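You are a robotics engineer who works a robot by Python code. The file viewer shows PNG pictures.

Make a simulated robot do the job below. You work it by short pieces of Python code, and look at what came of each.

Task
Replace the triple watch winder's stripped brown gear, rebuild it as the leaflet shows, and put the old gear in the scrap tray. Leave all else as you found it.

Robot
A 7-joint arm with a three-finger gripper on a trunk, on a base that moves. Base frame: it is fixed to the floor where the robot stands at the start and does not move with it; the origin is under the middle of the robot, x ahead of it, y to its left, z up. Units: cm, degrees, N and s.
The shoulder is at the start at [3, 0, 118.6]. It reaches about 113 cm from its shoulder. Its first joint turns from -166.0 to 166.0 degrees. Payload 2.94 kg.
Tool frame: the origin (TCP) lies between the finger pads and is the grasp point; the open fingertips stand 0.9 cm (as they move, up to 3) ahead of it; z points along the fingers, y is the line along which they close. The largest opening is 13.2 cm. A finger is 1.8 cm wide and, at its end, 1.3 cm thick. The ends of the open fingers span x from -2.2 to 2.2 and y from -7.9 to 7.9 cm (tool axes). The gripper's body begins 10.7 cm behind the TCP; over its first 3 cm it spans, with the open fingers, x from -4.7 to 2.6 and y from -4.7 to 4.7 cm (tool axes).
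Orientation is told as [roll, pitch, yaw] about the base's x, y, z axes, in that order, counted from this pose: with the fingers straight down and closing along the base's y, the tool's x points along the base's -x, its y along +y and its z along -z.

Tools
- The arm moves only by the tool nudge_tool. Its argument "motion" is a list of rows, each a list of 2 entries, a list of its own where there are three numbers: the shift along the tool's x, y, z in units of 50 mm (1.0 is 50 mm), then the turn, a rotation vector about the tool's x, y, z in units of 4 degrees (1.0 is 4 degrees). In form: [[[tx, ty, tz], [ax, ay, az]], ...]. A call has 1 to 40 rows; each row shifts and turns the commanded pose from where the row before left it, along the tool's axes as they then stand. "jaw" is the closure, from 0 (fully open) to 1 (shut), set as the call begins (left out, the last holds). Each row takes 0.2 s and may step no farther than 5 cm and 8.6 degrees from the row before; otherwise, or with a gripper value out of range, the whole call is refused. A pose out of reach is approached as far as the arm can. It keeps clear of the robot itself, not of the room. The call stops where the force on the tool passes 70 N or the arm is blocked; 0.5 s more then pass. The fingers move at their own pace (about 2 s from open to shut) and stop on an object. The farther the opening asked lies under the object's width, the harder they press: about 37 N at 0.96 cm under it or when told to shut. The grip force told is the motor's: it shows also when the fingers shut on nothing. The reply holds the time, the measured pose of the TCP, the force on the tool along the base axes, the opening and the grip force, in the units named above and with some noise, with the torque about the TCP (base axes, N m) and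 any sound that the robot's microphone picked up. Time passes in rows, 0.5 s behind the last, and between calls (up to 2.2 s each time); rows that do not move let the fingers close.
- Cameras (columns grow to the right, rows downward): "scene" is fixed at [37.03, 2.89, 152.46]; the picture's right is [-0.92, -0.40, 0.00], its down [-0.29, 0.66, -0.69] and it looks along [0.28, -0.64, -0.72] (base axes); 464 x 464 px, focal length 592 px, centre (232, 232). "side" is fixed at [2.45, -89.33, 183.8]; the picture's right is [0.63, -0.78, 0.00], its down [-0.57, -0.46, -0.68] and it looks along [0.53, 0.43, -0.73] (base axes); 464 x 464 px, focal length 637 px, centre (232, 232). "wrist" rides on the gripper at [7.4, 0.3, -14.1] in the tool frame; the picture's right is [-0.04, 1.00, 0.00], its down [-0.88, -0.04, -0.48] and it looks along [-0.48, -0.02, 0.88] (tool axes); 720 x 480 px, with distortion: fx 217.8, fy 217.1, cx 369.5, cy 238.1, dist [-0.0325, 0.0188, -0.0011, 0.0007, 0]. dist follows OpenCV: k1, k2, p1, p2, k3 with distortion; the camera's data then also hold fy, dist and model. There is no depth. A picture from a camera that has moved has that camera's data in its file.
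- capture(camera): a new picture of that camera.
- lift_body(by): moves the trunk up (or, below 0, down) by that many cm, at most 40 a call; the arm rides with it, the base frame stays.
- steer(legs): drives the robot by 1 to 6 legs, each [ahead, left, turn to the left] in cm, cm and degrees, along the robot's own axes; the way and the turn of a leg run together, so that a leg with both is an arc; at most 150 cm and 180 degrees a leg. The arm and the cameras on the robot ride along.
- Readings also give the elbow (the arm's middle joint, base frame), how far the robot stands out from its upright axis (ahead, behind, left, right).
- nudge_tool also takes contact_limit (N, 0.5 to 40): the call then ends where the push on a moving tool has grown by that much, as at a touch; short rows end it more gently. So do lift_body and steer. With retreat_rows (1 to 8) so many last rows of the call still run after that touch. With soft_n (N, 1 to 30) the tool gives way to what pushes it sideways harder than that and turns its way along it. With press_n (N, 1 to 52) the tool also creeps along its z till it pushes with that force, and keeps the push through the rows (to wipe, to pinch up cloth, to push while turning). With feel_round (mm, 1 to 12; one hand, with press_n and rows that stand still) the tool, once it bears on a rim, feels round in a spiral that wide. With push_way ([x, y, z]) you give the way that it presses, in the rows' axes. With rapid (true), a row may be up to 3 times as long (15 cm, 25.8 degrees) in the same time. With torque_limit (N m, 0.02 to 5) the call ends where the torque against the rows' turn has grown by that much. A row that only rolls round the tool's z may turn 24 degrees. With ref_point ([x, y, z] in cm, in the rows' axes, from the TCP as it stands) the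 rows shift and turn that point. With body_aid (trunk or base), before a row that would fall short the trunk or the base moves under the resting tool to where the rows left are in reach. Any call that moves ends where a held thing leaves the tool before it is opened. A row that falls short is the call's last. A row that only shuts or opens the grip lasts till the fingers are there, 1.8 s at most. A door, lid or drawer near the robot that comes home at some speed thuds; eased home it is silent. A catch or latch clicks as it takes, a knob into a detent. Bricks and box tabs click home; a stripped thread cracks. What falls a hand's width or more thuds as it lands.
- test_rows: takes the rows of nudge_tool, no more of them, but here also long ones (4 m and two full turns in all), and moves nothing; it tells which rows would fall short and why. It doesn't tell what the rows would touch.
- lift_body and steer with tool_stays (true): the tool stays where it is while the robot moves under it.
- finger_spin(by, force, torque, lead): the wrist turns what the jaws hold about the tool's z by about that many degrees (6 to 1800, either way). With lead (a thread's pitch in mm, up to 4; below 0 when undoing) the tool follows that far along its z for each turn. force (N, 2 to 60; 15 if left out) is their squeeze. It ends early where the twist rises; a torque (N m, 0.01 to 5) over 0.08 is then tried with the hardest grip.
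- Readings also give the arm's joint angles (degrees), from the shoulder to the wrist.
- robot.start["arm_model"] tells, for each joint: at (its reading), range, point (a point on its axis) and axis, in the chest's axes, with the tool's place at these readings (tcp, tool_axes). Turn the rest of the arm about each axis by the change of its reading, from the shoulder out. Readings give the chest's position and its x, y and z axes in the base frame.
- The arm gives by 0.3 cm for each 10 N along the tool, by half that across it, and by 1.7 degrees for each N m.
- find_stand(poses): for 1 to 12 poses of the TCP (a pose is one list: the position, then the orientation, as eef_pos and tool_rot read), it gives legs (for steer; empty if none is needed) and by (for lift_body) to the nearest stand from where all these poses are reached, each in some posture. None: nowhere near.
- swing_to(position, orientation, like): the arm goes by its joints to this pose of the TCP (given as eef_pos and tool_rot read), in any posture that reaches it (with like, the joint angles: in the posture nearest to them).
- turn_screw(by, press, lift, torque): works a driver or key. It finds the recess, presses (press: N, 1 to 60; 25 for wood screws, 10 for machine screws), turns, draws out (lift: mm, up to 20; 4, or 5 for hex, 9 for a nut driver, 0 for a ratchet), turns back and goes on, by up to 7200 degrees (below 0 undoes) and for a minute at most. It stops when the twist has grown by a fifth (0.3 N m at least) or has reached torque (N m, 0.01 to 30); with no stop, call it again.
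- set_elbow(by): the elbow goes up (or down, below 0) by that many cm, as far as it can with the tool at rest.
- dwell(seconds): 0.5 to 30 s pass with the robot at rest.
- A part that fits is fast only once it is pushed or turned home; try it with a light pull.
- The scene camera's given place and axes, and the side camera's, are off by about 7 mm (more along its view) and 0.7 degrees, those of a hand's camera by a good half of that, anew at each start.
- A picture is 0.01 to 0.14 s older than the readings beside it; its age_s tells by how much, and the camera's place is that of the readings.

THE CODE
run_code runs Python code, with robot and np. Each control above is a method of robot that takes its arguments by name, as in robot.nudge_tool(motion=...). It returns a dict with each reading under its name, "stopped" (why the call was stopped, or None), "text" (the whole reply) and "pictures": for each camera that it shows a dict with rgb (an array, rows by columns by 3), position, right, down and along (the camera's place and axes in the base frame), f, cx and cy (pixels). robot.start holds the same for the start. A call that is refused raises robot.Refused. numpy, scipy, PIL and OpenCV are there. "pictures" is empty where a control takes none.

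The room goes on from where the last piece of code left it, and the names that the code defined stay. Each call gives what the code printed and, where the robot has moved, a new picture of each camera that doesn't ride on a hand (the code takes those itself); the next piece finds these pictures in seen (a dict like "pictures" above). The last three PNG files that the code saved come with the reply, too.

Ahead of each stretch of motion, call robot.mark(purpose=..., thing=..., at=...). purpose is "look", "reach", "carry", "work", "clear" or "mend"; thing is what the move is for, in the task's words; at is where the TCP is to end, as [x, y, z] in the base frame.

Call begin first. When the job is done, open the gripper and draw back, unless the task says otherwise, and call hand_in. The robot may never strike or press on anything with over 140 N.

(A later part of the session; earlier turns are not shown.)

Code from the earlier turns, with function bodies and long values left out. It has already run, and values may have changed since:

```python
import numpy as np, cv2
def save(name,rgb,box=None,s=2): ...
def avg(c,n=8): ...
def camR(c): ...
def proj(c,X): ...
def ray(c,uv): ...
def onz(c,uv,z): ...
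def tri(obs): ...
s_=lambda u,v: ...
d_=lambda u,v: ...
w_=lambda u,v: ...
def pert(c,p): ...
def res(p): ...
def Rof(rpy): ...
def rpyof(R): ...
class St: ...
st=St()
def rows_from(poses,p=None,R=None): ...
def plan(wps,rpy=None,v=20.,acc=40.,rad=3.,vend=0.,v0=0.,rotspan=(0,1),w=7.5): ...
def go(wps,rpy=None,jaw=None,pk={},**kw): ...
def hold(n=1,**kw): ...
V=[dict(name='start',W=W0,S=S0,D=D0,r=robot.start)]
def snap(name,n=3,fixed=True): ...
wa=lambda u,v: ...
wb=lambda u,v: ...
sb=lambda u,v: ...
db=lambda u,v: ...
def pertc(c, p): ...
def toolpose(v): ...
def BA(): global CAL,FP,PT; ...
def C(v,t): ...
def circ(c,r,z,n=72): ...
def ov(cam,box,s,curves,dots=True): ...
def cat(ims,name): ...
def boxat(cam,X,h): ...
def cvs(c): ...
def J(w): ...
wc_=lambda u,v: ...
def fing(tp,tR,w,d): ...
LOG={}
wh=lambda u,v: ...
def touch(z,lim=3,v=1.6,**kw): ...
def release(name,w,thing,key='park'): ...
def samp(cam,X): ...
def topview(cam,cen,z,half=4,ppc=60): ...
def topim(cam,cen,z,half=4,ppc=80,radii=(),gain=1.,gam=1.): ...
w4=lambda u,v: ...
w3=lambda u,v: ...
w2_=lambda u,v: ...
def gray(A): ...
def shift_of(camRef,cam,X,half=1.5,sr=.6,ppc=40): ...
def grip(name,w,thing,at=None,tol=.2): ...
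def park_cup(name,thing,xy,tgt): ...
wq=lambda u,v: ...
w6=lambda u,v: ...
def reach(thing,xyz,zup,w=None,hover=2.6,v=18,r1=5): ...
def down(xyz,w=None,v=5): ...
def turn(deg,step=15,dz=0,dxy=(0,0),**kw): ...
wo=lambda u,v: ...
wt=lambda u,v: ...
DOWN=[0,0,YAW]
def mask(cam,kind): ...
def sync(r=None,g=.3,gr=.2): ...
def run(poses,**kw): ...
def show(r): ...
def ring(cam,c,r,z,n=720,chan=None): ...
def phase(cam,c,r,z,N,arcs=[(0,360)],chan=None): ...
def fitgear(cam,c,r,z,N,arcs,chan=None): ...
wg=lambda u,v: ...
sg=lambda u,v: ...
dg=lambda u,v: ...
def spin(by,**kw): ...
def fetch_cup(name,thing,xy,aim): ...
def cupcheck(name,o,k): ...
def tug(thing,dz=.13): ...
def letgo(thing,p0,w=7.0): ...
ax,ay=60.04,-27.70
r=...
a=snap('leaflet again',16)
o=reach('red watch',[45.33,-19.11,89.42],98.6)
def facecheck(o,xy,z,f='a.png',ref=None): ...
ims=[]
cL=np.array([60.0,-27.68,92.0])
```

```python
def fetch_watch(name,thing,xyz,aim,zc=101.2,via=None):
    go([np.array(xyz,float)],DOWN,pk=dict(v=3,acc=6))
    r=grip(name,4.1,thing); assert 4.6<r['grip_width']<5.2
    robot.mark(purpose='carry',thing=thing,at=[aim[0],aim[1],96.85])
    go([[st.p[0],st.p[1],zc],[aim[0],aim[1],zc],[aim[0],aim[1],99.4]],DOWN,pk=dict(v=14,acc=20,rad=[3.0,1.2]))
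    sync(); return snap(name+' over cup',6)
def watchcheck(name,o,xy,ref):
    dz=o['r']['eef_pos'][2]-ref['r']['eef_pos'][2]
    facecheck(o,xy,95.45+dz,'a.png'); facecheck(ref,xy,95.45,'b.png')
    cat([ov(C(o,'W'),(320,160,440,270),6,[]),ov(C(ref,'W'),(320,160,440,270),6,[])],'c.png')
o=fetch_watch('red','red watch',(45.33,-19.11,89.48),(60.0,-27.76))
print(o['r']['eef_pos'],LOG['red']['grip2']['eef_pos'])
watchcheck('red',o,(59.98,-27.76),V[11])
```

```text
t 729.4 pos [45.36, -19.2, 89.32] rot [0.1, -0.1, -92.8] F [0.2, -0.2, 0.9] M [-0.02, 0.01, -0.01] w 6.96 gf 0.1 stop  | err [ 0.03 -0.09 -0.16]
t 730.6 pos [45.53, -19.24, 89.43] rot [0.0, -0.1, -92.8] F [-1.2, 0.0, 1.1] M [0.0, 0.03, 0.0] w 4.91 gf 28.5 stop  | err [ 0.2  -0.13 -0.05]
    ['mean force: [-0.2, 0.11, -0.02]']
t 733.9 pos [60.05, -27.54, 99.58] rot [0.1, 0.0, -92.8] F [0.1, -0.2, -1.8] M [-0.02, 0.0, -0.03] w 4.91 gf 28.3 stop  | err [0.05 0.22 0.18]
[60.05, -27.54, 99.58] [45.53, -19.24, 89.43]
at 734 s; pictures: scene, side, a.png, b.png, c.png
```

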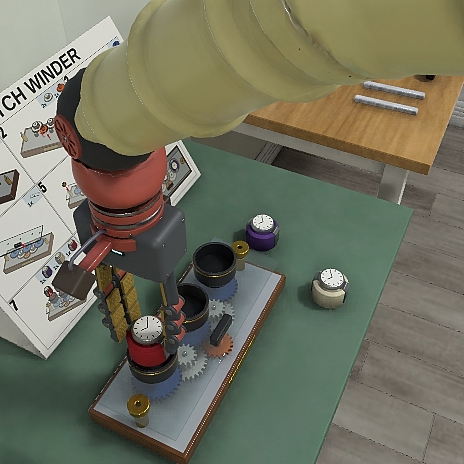

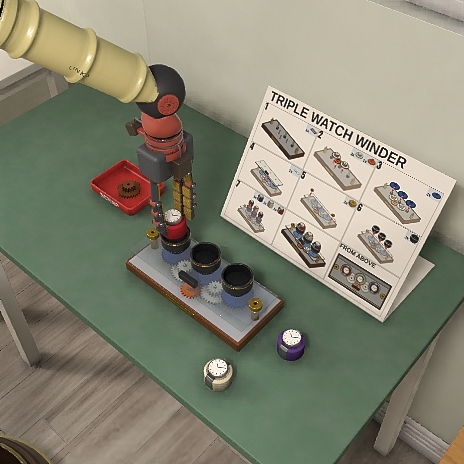

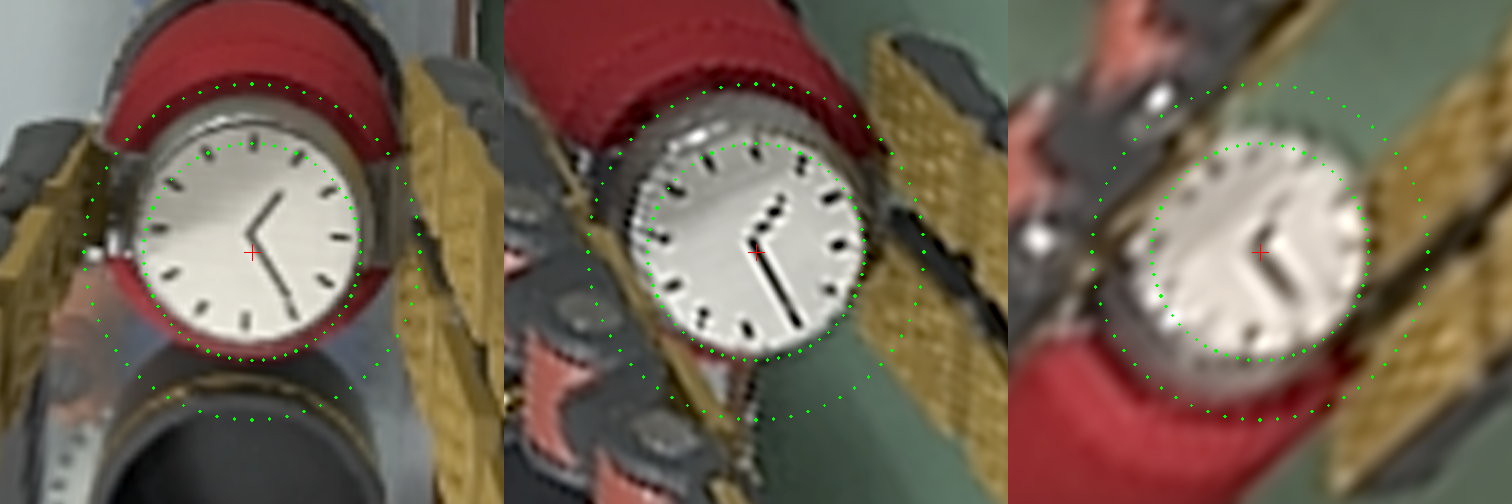

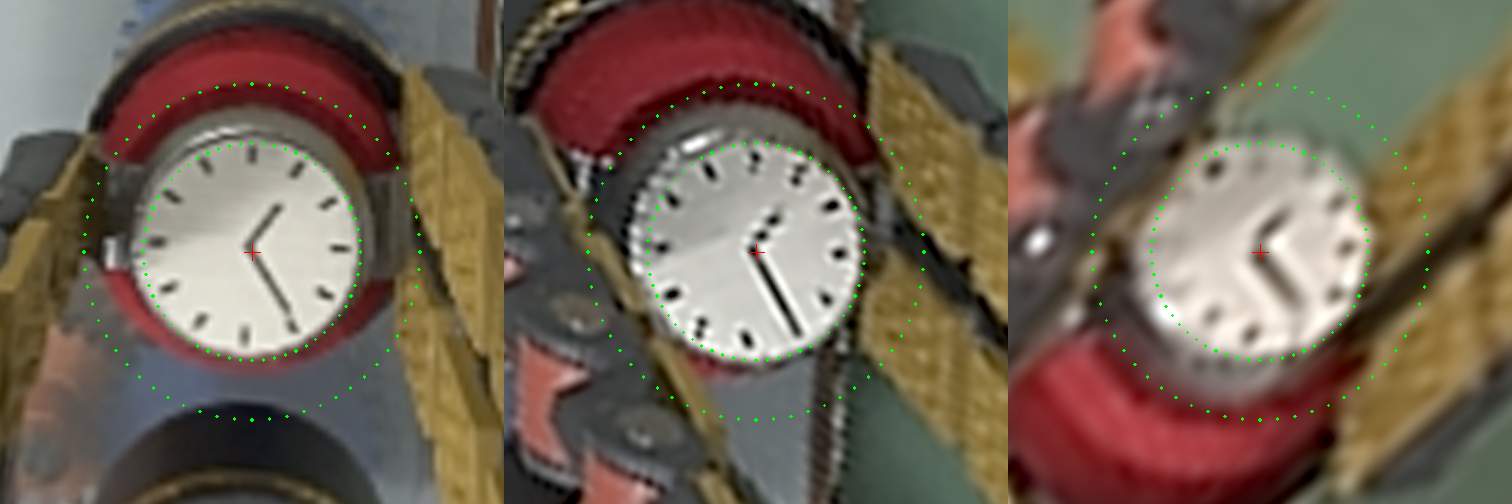

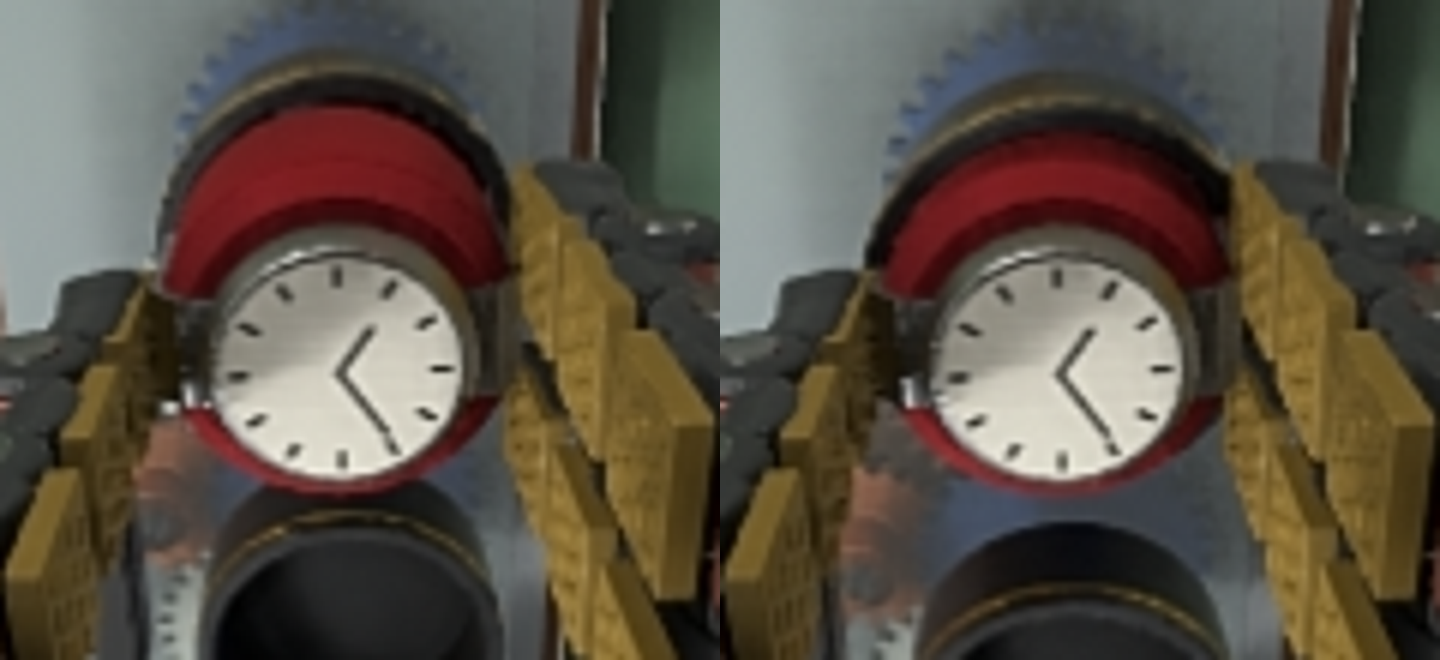

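```python
robot.mark(purpose='carry',thing='red watch',at=[60.03,-27.75,96.8])
ax,ay=60.02,-27.76
r=go([[ax,ay,99.1],[ax,ay,96.3]],pk=dict(v=1.4,acc=10,rad=.05,vend=.9),contact_limit=5)
print(r['text'], st.p); a=snap('red lowered',6)
watchcheck('red',a,(59.98,-27.76),V[11])
```

```text
t 736.8 pos [60.02, -27.91, 96.8] rot [0.1, 0.0, -92.8] F [0.3, -0.4, -0.4] M [0.01, 0.01, -0.05] w 4.91 gf 28.3 stop stopped in row 12: the force on the tool changed by as much as was ask | err [ 0.   -0.15 -0.  ]
clock: 736.8
eef_pos: [60.02, -27.91, 96.8]
tool_rot: [0.1, 0.0, -92.8]
contact_force: [0.3, -0.4, -0.4]
moment: [0.01, 0.01, -0.05]
grip_width: 4.91
grip_force: 28.3
joint angles: [26.1, 24.2, 29.5, 78.9, 0.2, 47.2, 66.4]
elbow: [29.65, -12.83, 148.99]
joints allow a turn about the tool's z of: [100.0, -230.0]
trunk travel left (down, up): [-25.0, 29.0]
robot x, y, heading: [-0.05, -0.29, -0.3]
stands out: [66.5, 27.0, 27.0, 33.8]
chest position: [0.62, -0.21, 118.58]
chest axes: [[1.0, 0.0001, -0.005], [-0.0001, 1.0, 0.0012], [0.005, -0.0012, 1.0]]
stopped in row 12: the force on the tool changed by as much as was asked; the commanded pose now lies on the row's line, as far along as the tool got [ 60.02 -27.76  96.8 ]
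at 737 s; pictures: scene, side, a.png, b.png, c.png
```

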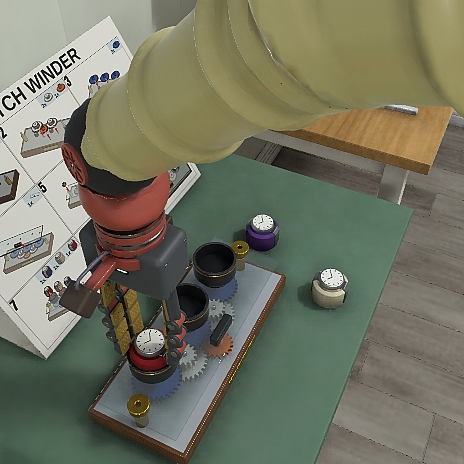

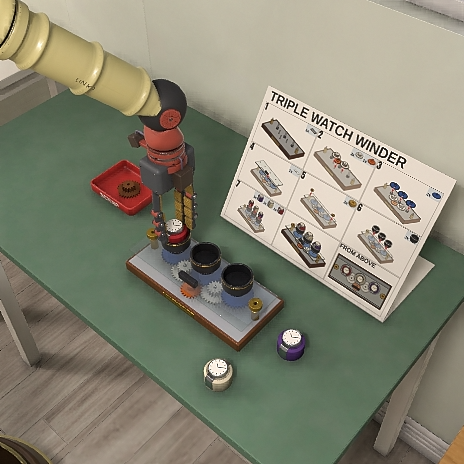

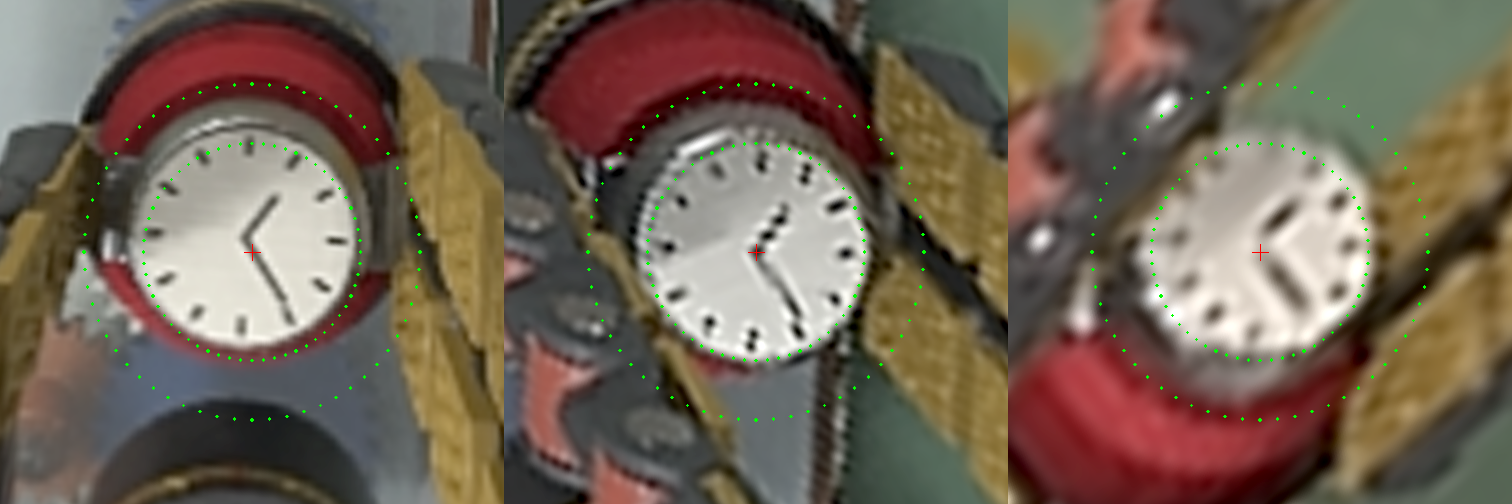

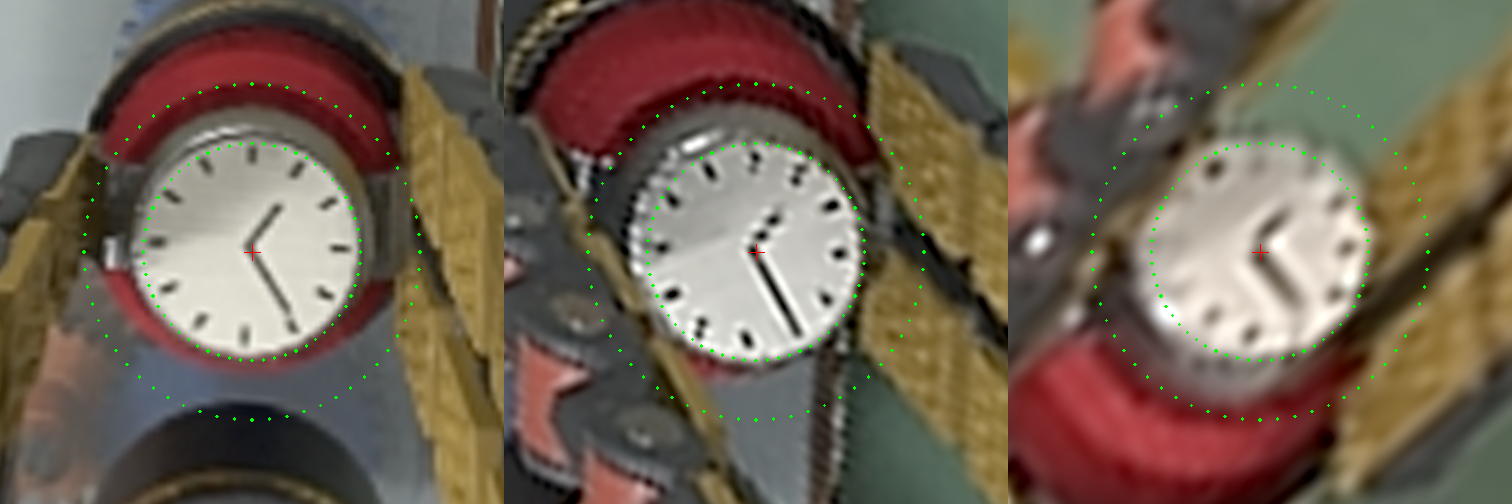

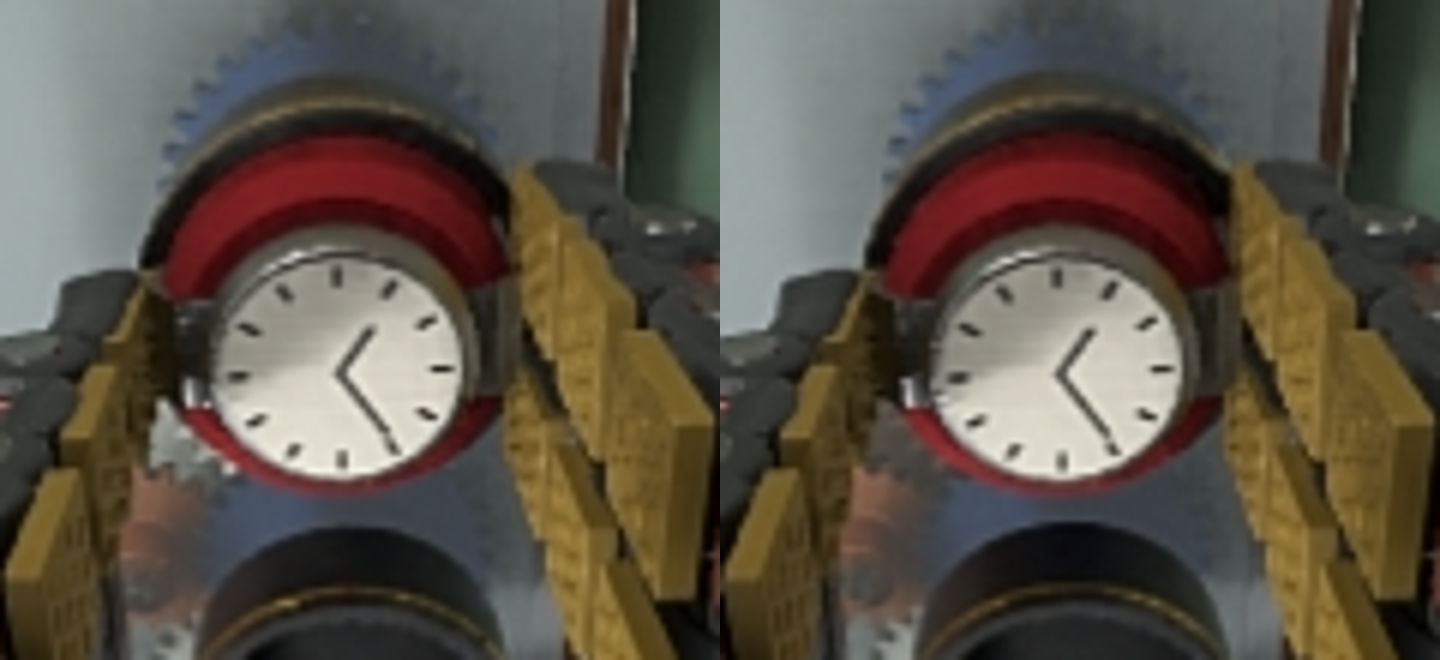

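```python
release('red',6.6,'red watch','home')
o=reach('cream watch',[44.6,-51.05,89.35],101.0,r1=2.2)
facecheck(o,[44.6,-51.0],88.0)
facecheck(V[9],[44.6,-51.0],88.0,'b.png')
ims=[]; cL=np.array([60.0,-27.68,93.5])
for t in 'SD':
    for v in (V[0],o):
        cam=C(v,t); ims.append(ov(cam,boxat(cam,cL,30),8,[]))
cat(ims,'c.png')
```

```text
t 737.8 pos [60.09, -27.79, 96.91] rot [0.0, 0.0, -92.8] F [0.2, -0.3, -0.3] M [0.02, 0.02, -0.01] w 6.57 gf 0.0 stop  | err [ 0.07 -0.03  0.11]
    ['mean force: [-0.05, -0.34, 0.34]']
t 741.4 pos [44.44, -51.04, 91.79] rot [0.0, 0.0, -92.8] F [0.0, 0.1, -0.1] M [0.02, 0.0, -0.02] w 6.57 gf 0.1 stop  | err [-0.16  0.01 -0.16]
at 741 s; pictures: scene, side, a.png, b.png, c.png
```

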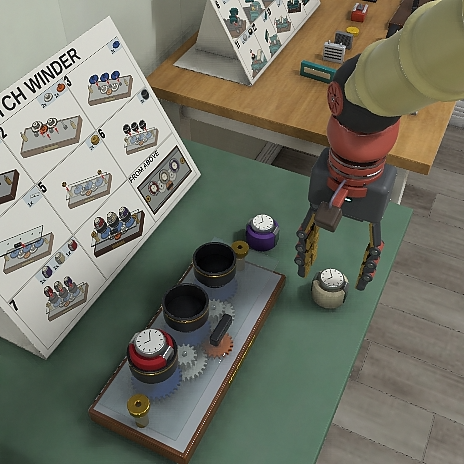

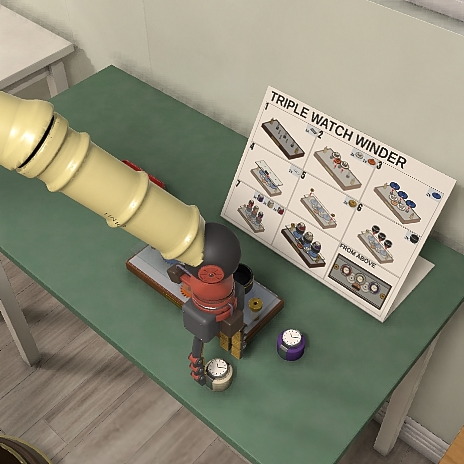

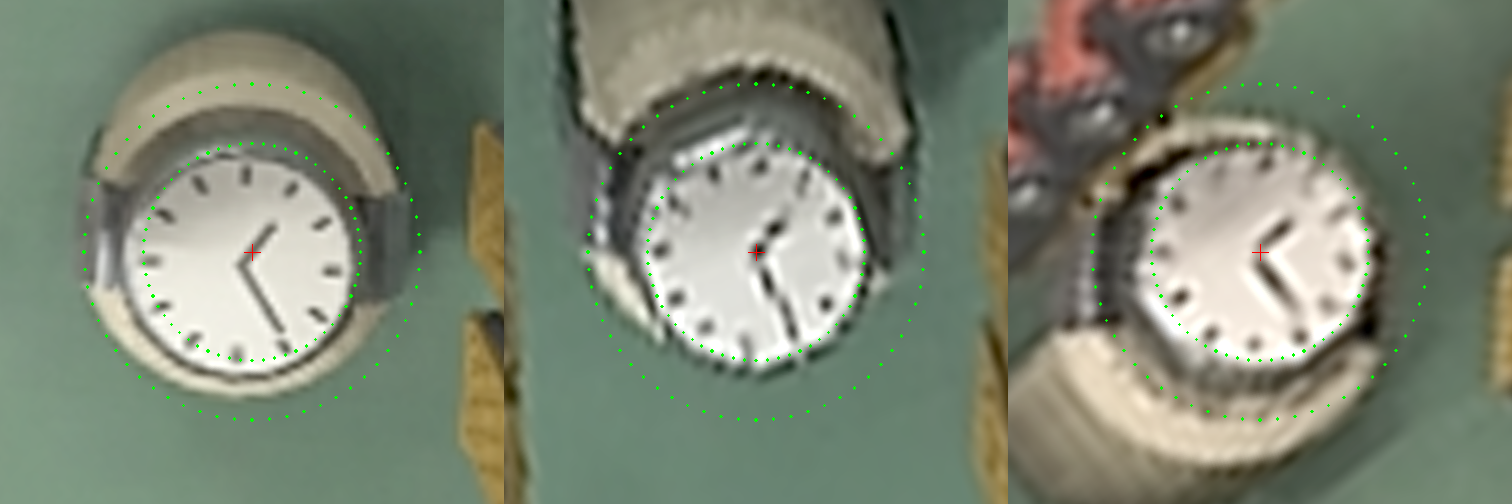

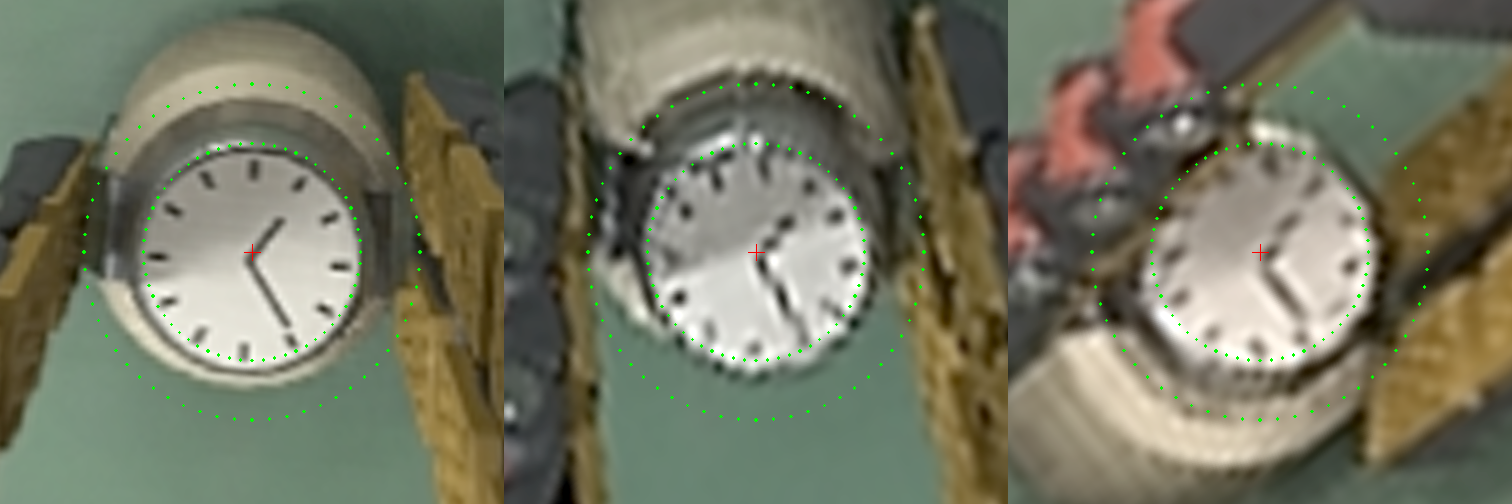

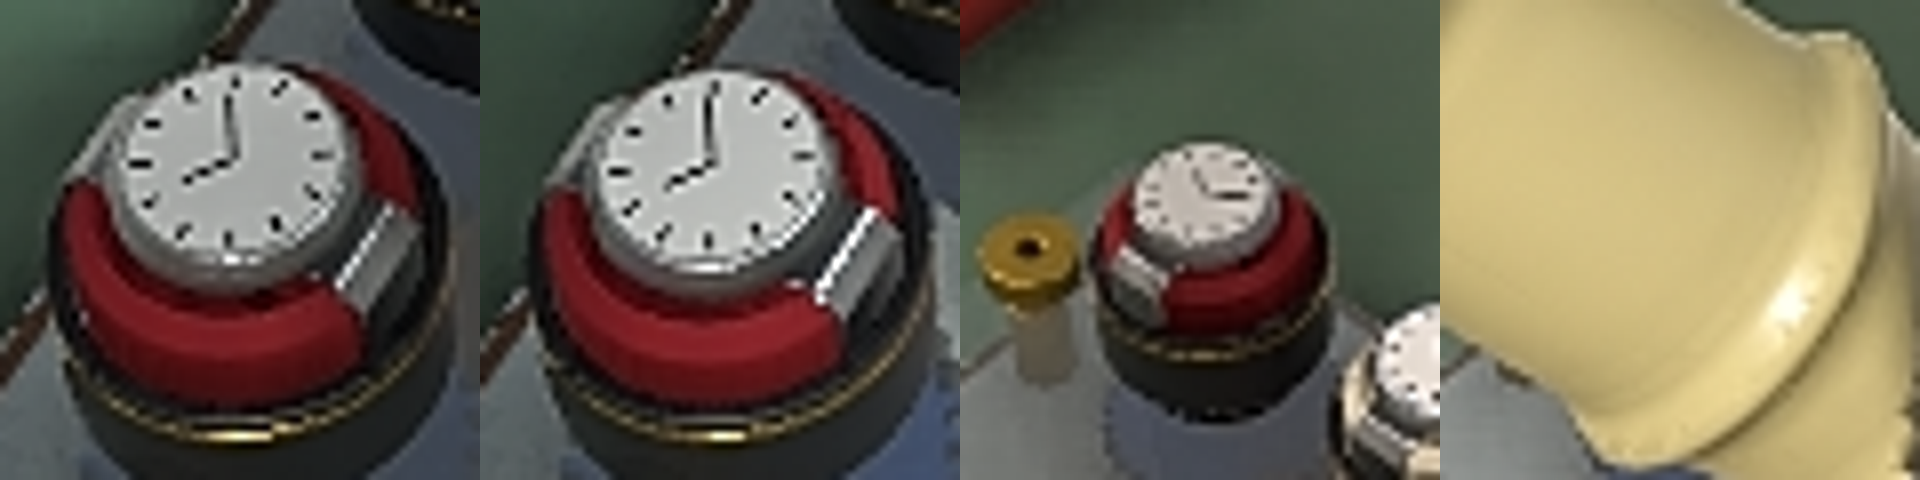

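```python
o=fetch_watch('cream','cream watch',(44.55,-51.06,89.40),(59.62,-35.72))
print(o['r']['eef_pos'],LOG['cream']['grip2']['eef_pos'])
watchcheck('cream',o,(59.62,-35.74),V[8])
```

```text
t 743.2 pos [44.68, -50.99, 89.46] rot [0.0, 0.0, -92.8] F [-0.1, -0.1, 0.4] M [-0.02, -0.03, 0.03] w 6.57 gf 0.1 stop  | err [0.13 0.07 0.06]
t 744.7 pos [44.68, -51.03, 89.49] rot [-0.1, -0.2, -92.2] F [-0.4, 1.0, 0.6] M [0.02, 0.0, 0.04] w 4.9 gf 28.5 stop  | err [0.13 0.03 0.09]
    ['mean force: [-0.19, 0.01, 0.36]']
t 748.4 pos [59.48, -35.72, 99.42] rot [0.2, -0.1, -92.7] F [-0.2, -0.1, -1.0] M [0.01, 0.01, 0.0] w 4.9 gf 27.2 stop  | err [-0.14  0.    0.02]
[59.48, -35.72, 99.42] [44.68, -51.03, 89.49]
at 748 s; pictures: scene, side, a.png, b.png, c.png
```

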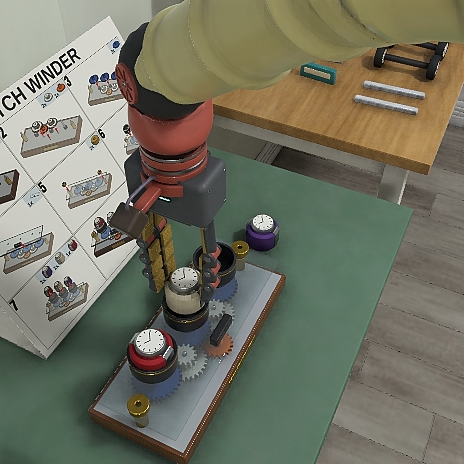

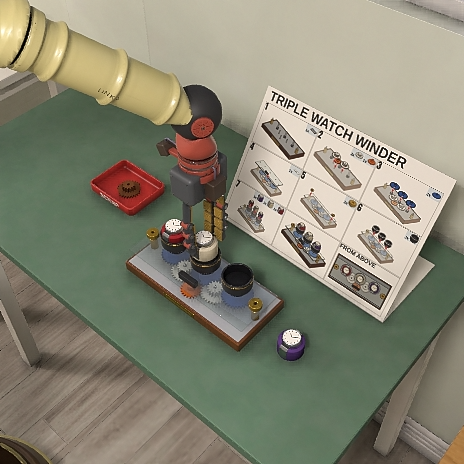

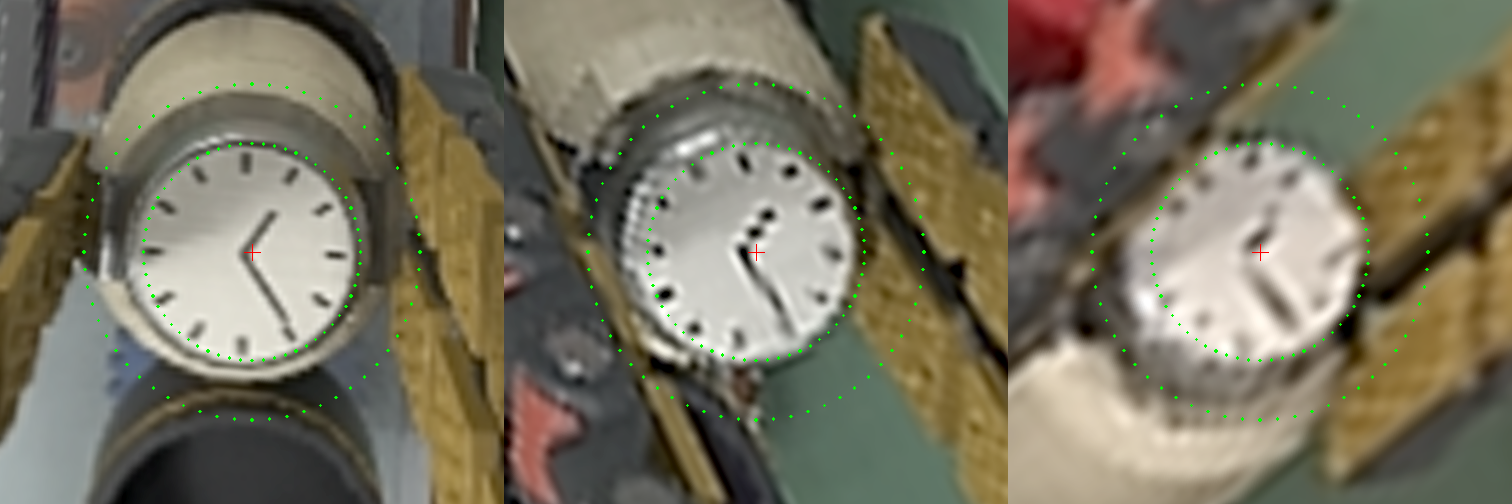

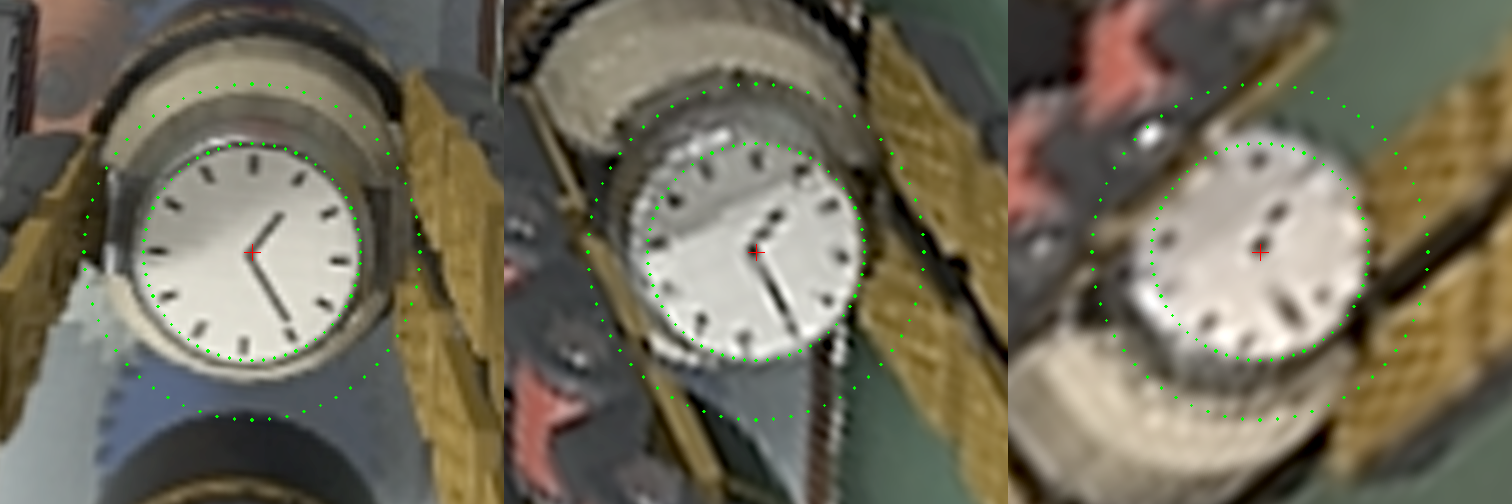

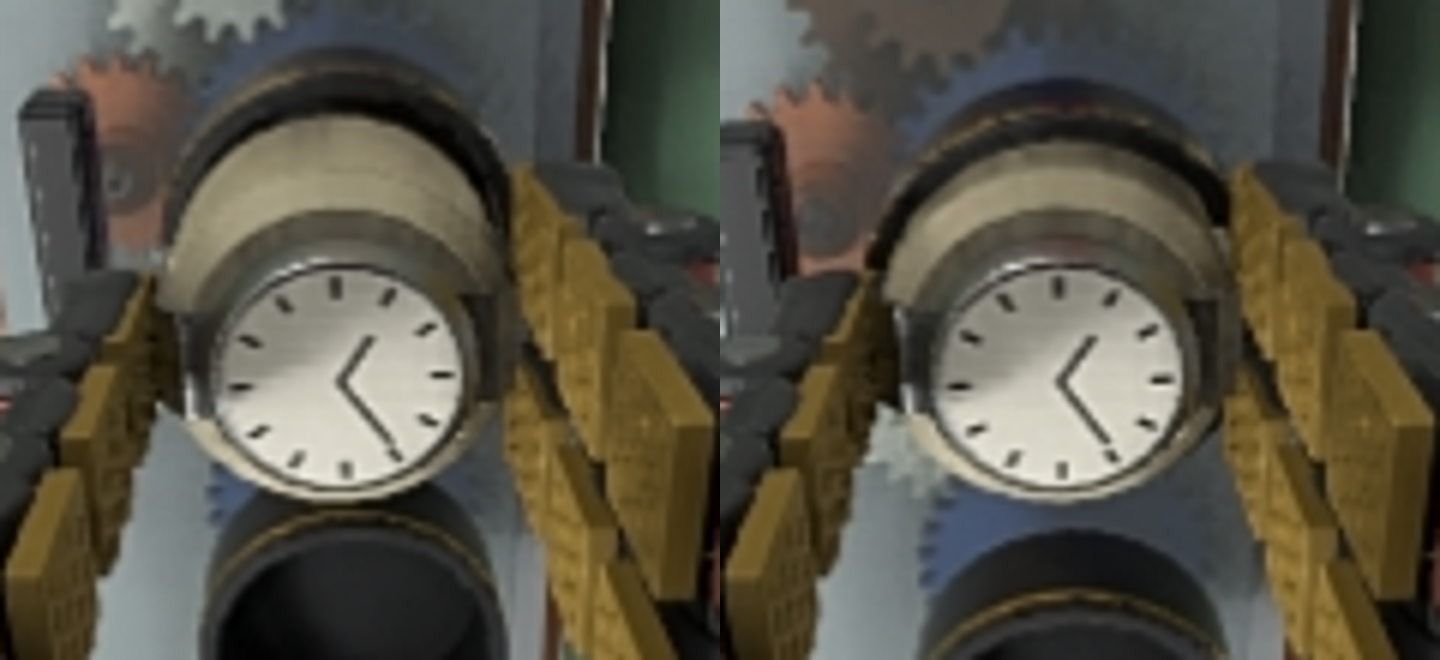

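```python
robot.mark(purpose='carry',thing='cream watch',at=[59.62,-35.71,96.85])
ax,ay=59.62,-35.70
r=go([[ax,ay,99.1],[ax,ay,96.3]],pk=dict(v=1.4,acc=10,rad=.05,vend=.9),contact_limit=5)
print(r['text'], st.p); a=snap('cream lowered',6)
watchcheck('cream',a,(59.62,-35.74),V[8])
```

```text
t 751.4 pos [59.8, -35.61, 96.94] rot [0.3, -0.2, -92.7] F [0.5, -0.3, 1.4] M [0.02, -0.05, 0.05] w 4.9 gf 27.9 stop stopped in row 12: the force on the tool changed by as much as was ask | err [0.18 0.09 0.  ]
clock: 751.4
eef_pos: [59.8, -35.61, 96.94]
tool_rot: [0.3, -0.2, -92.7]
contact_force: [0.5, -0.3, 1.4]
moment: [0.02, -0.05, 0.05]
grip_width: 4.9
grip_force: 27.9
joint angles: [32.2, 28.9, 27.2, 73.3, 0.1, 49.9, 60.4]
elbow: [29.99, -16.68, 147.29]
joints allow a turn about the tool's z of: [110.0, -230.0]
trunk travel left (down, up): [-25.0, 29.0]
robot x, y, heading: [-0.05, -0.29, -0.3]
stands out: [66.1, 27.0, 27.0, 41.8]
chest position: [0.58, -0.17, 118.48]
chest axes: [[1.0, 0.0, -0.005], [0.0, 1.0, 0.002], [0.005, -0.002, 1.0]]
stopped in row 12: the force on the tool changed by as much as was asked; the commanded pose now lies on the row's line, as far along as the tool got [ 59.62 -35.7   96.94]
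at 751 s; pictures: scene, side, a.png, b.png, c.png
```

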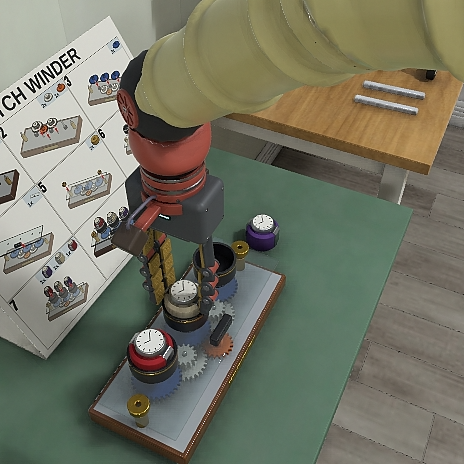

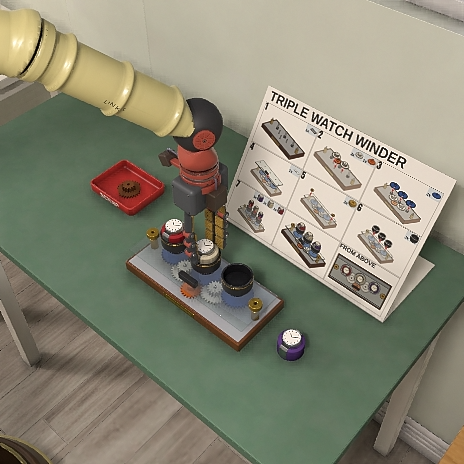

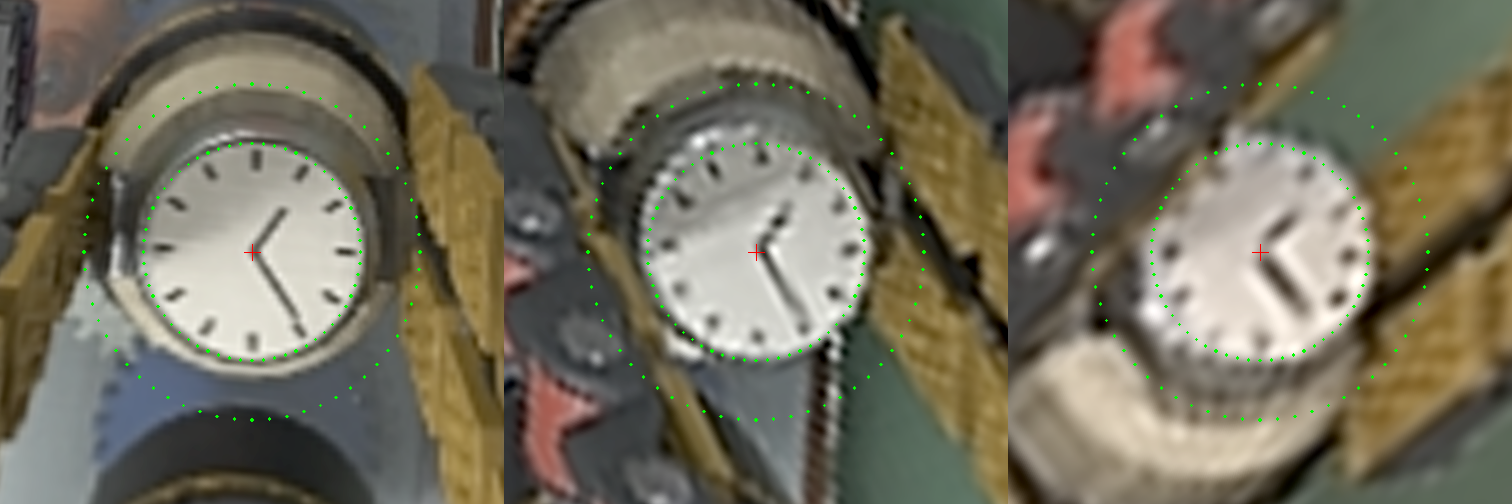

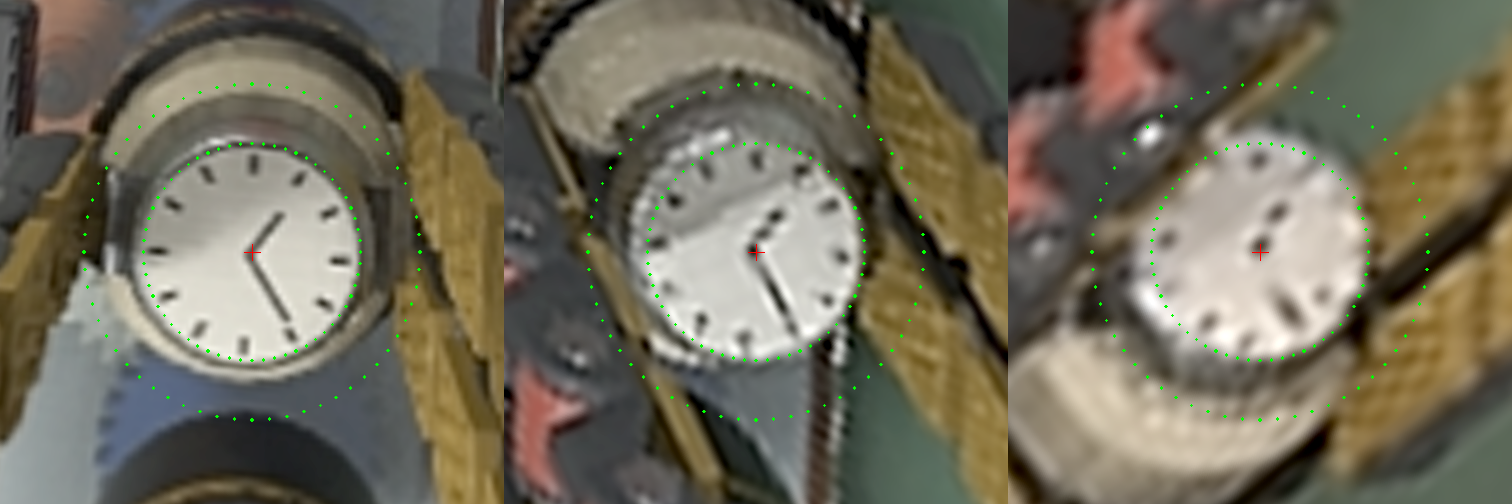

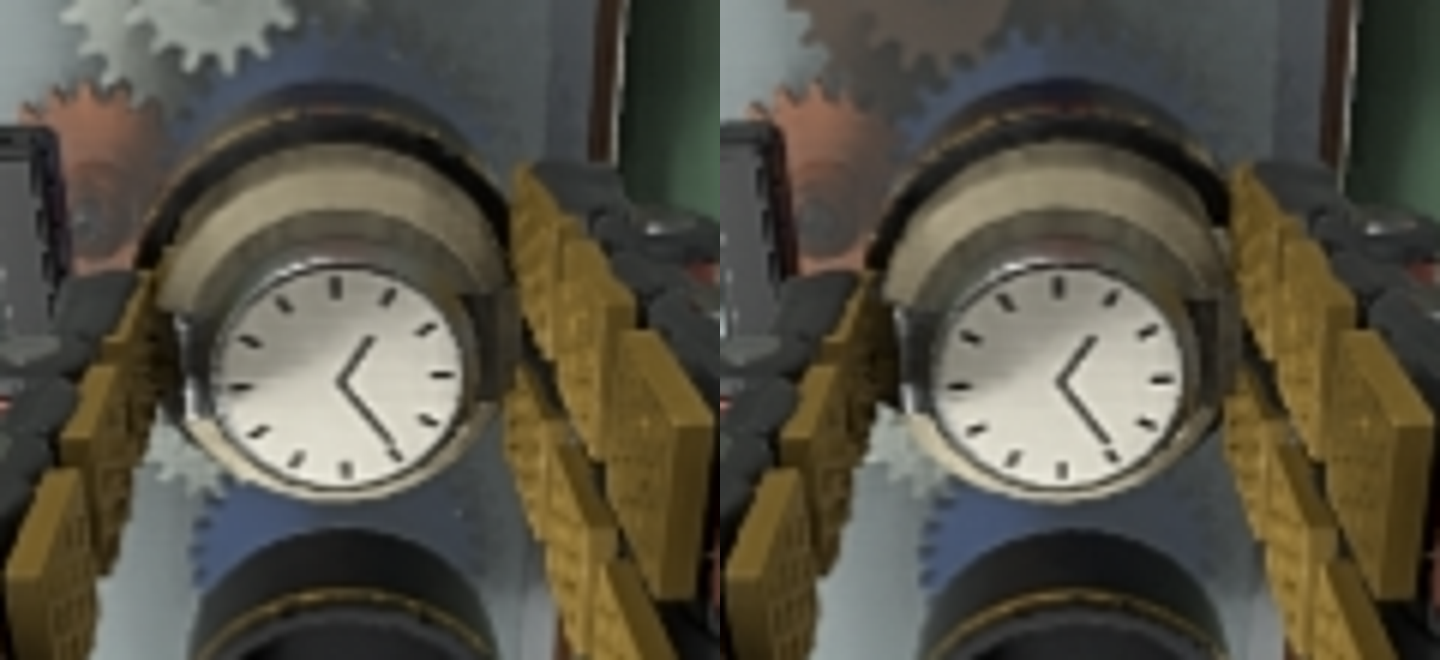

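```python
release('cream',6.6,'cream watch','home')
o=reach('purple watch',[57.4,-57.58,89.38],100.5,r1=2.2)
facecheck(o,[57.4,-57.55],88.0)
facecheck(V[6],[57.4,-57.55],88.0,'b.png')
ims=[]; cM=np.array([59.62,-35.67,93.5])
for t in 'SD':
    for v in (V[0],o):
        cam=C(v,t); ims.append(ov(cam,boxat(cam,cM,30),8,[]))
cat(ims,'c.png')
```

```text
t 752.3 pos [59.71, -35.59, 96.86] rot [0.2, -0.1, -92.7] F [0.3, 0.0, -0.5] M [-0.05, 0.01, -0.02] w 6.58 gf 0.0 stop  | err [ 0.09  0.11 -0.08]
    ['mean force: [-0.02, -0.5, 0.01]']
t 755.4 pos [57.62, -57.77, 92.02] rot [0.2, -0.1, -92.7] F [0.9, 0.7, -0.8] M [-0.03, 0.01, 0.0] w 6.58 gf 0.1 stop  | err [ 0.22 -0.19  0.04]
at 755 s; pictures: scene, side, a.png, b.png, c.png
```

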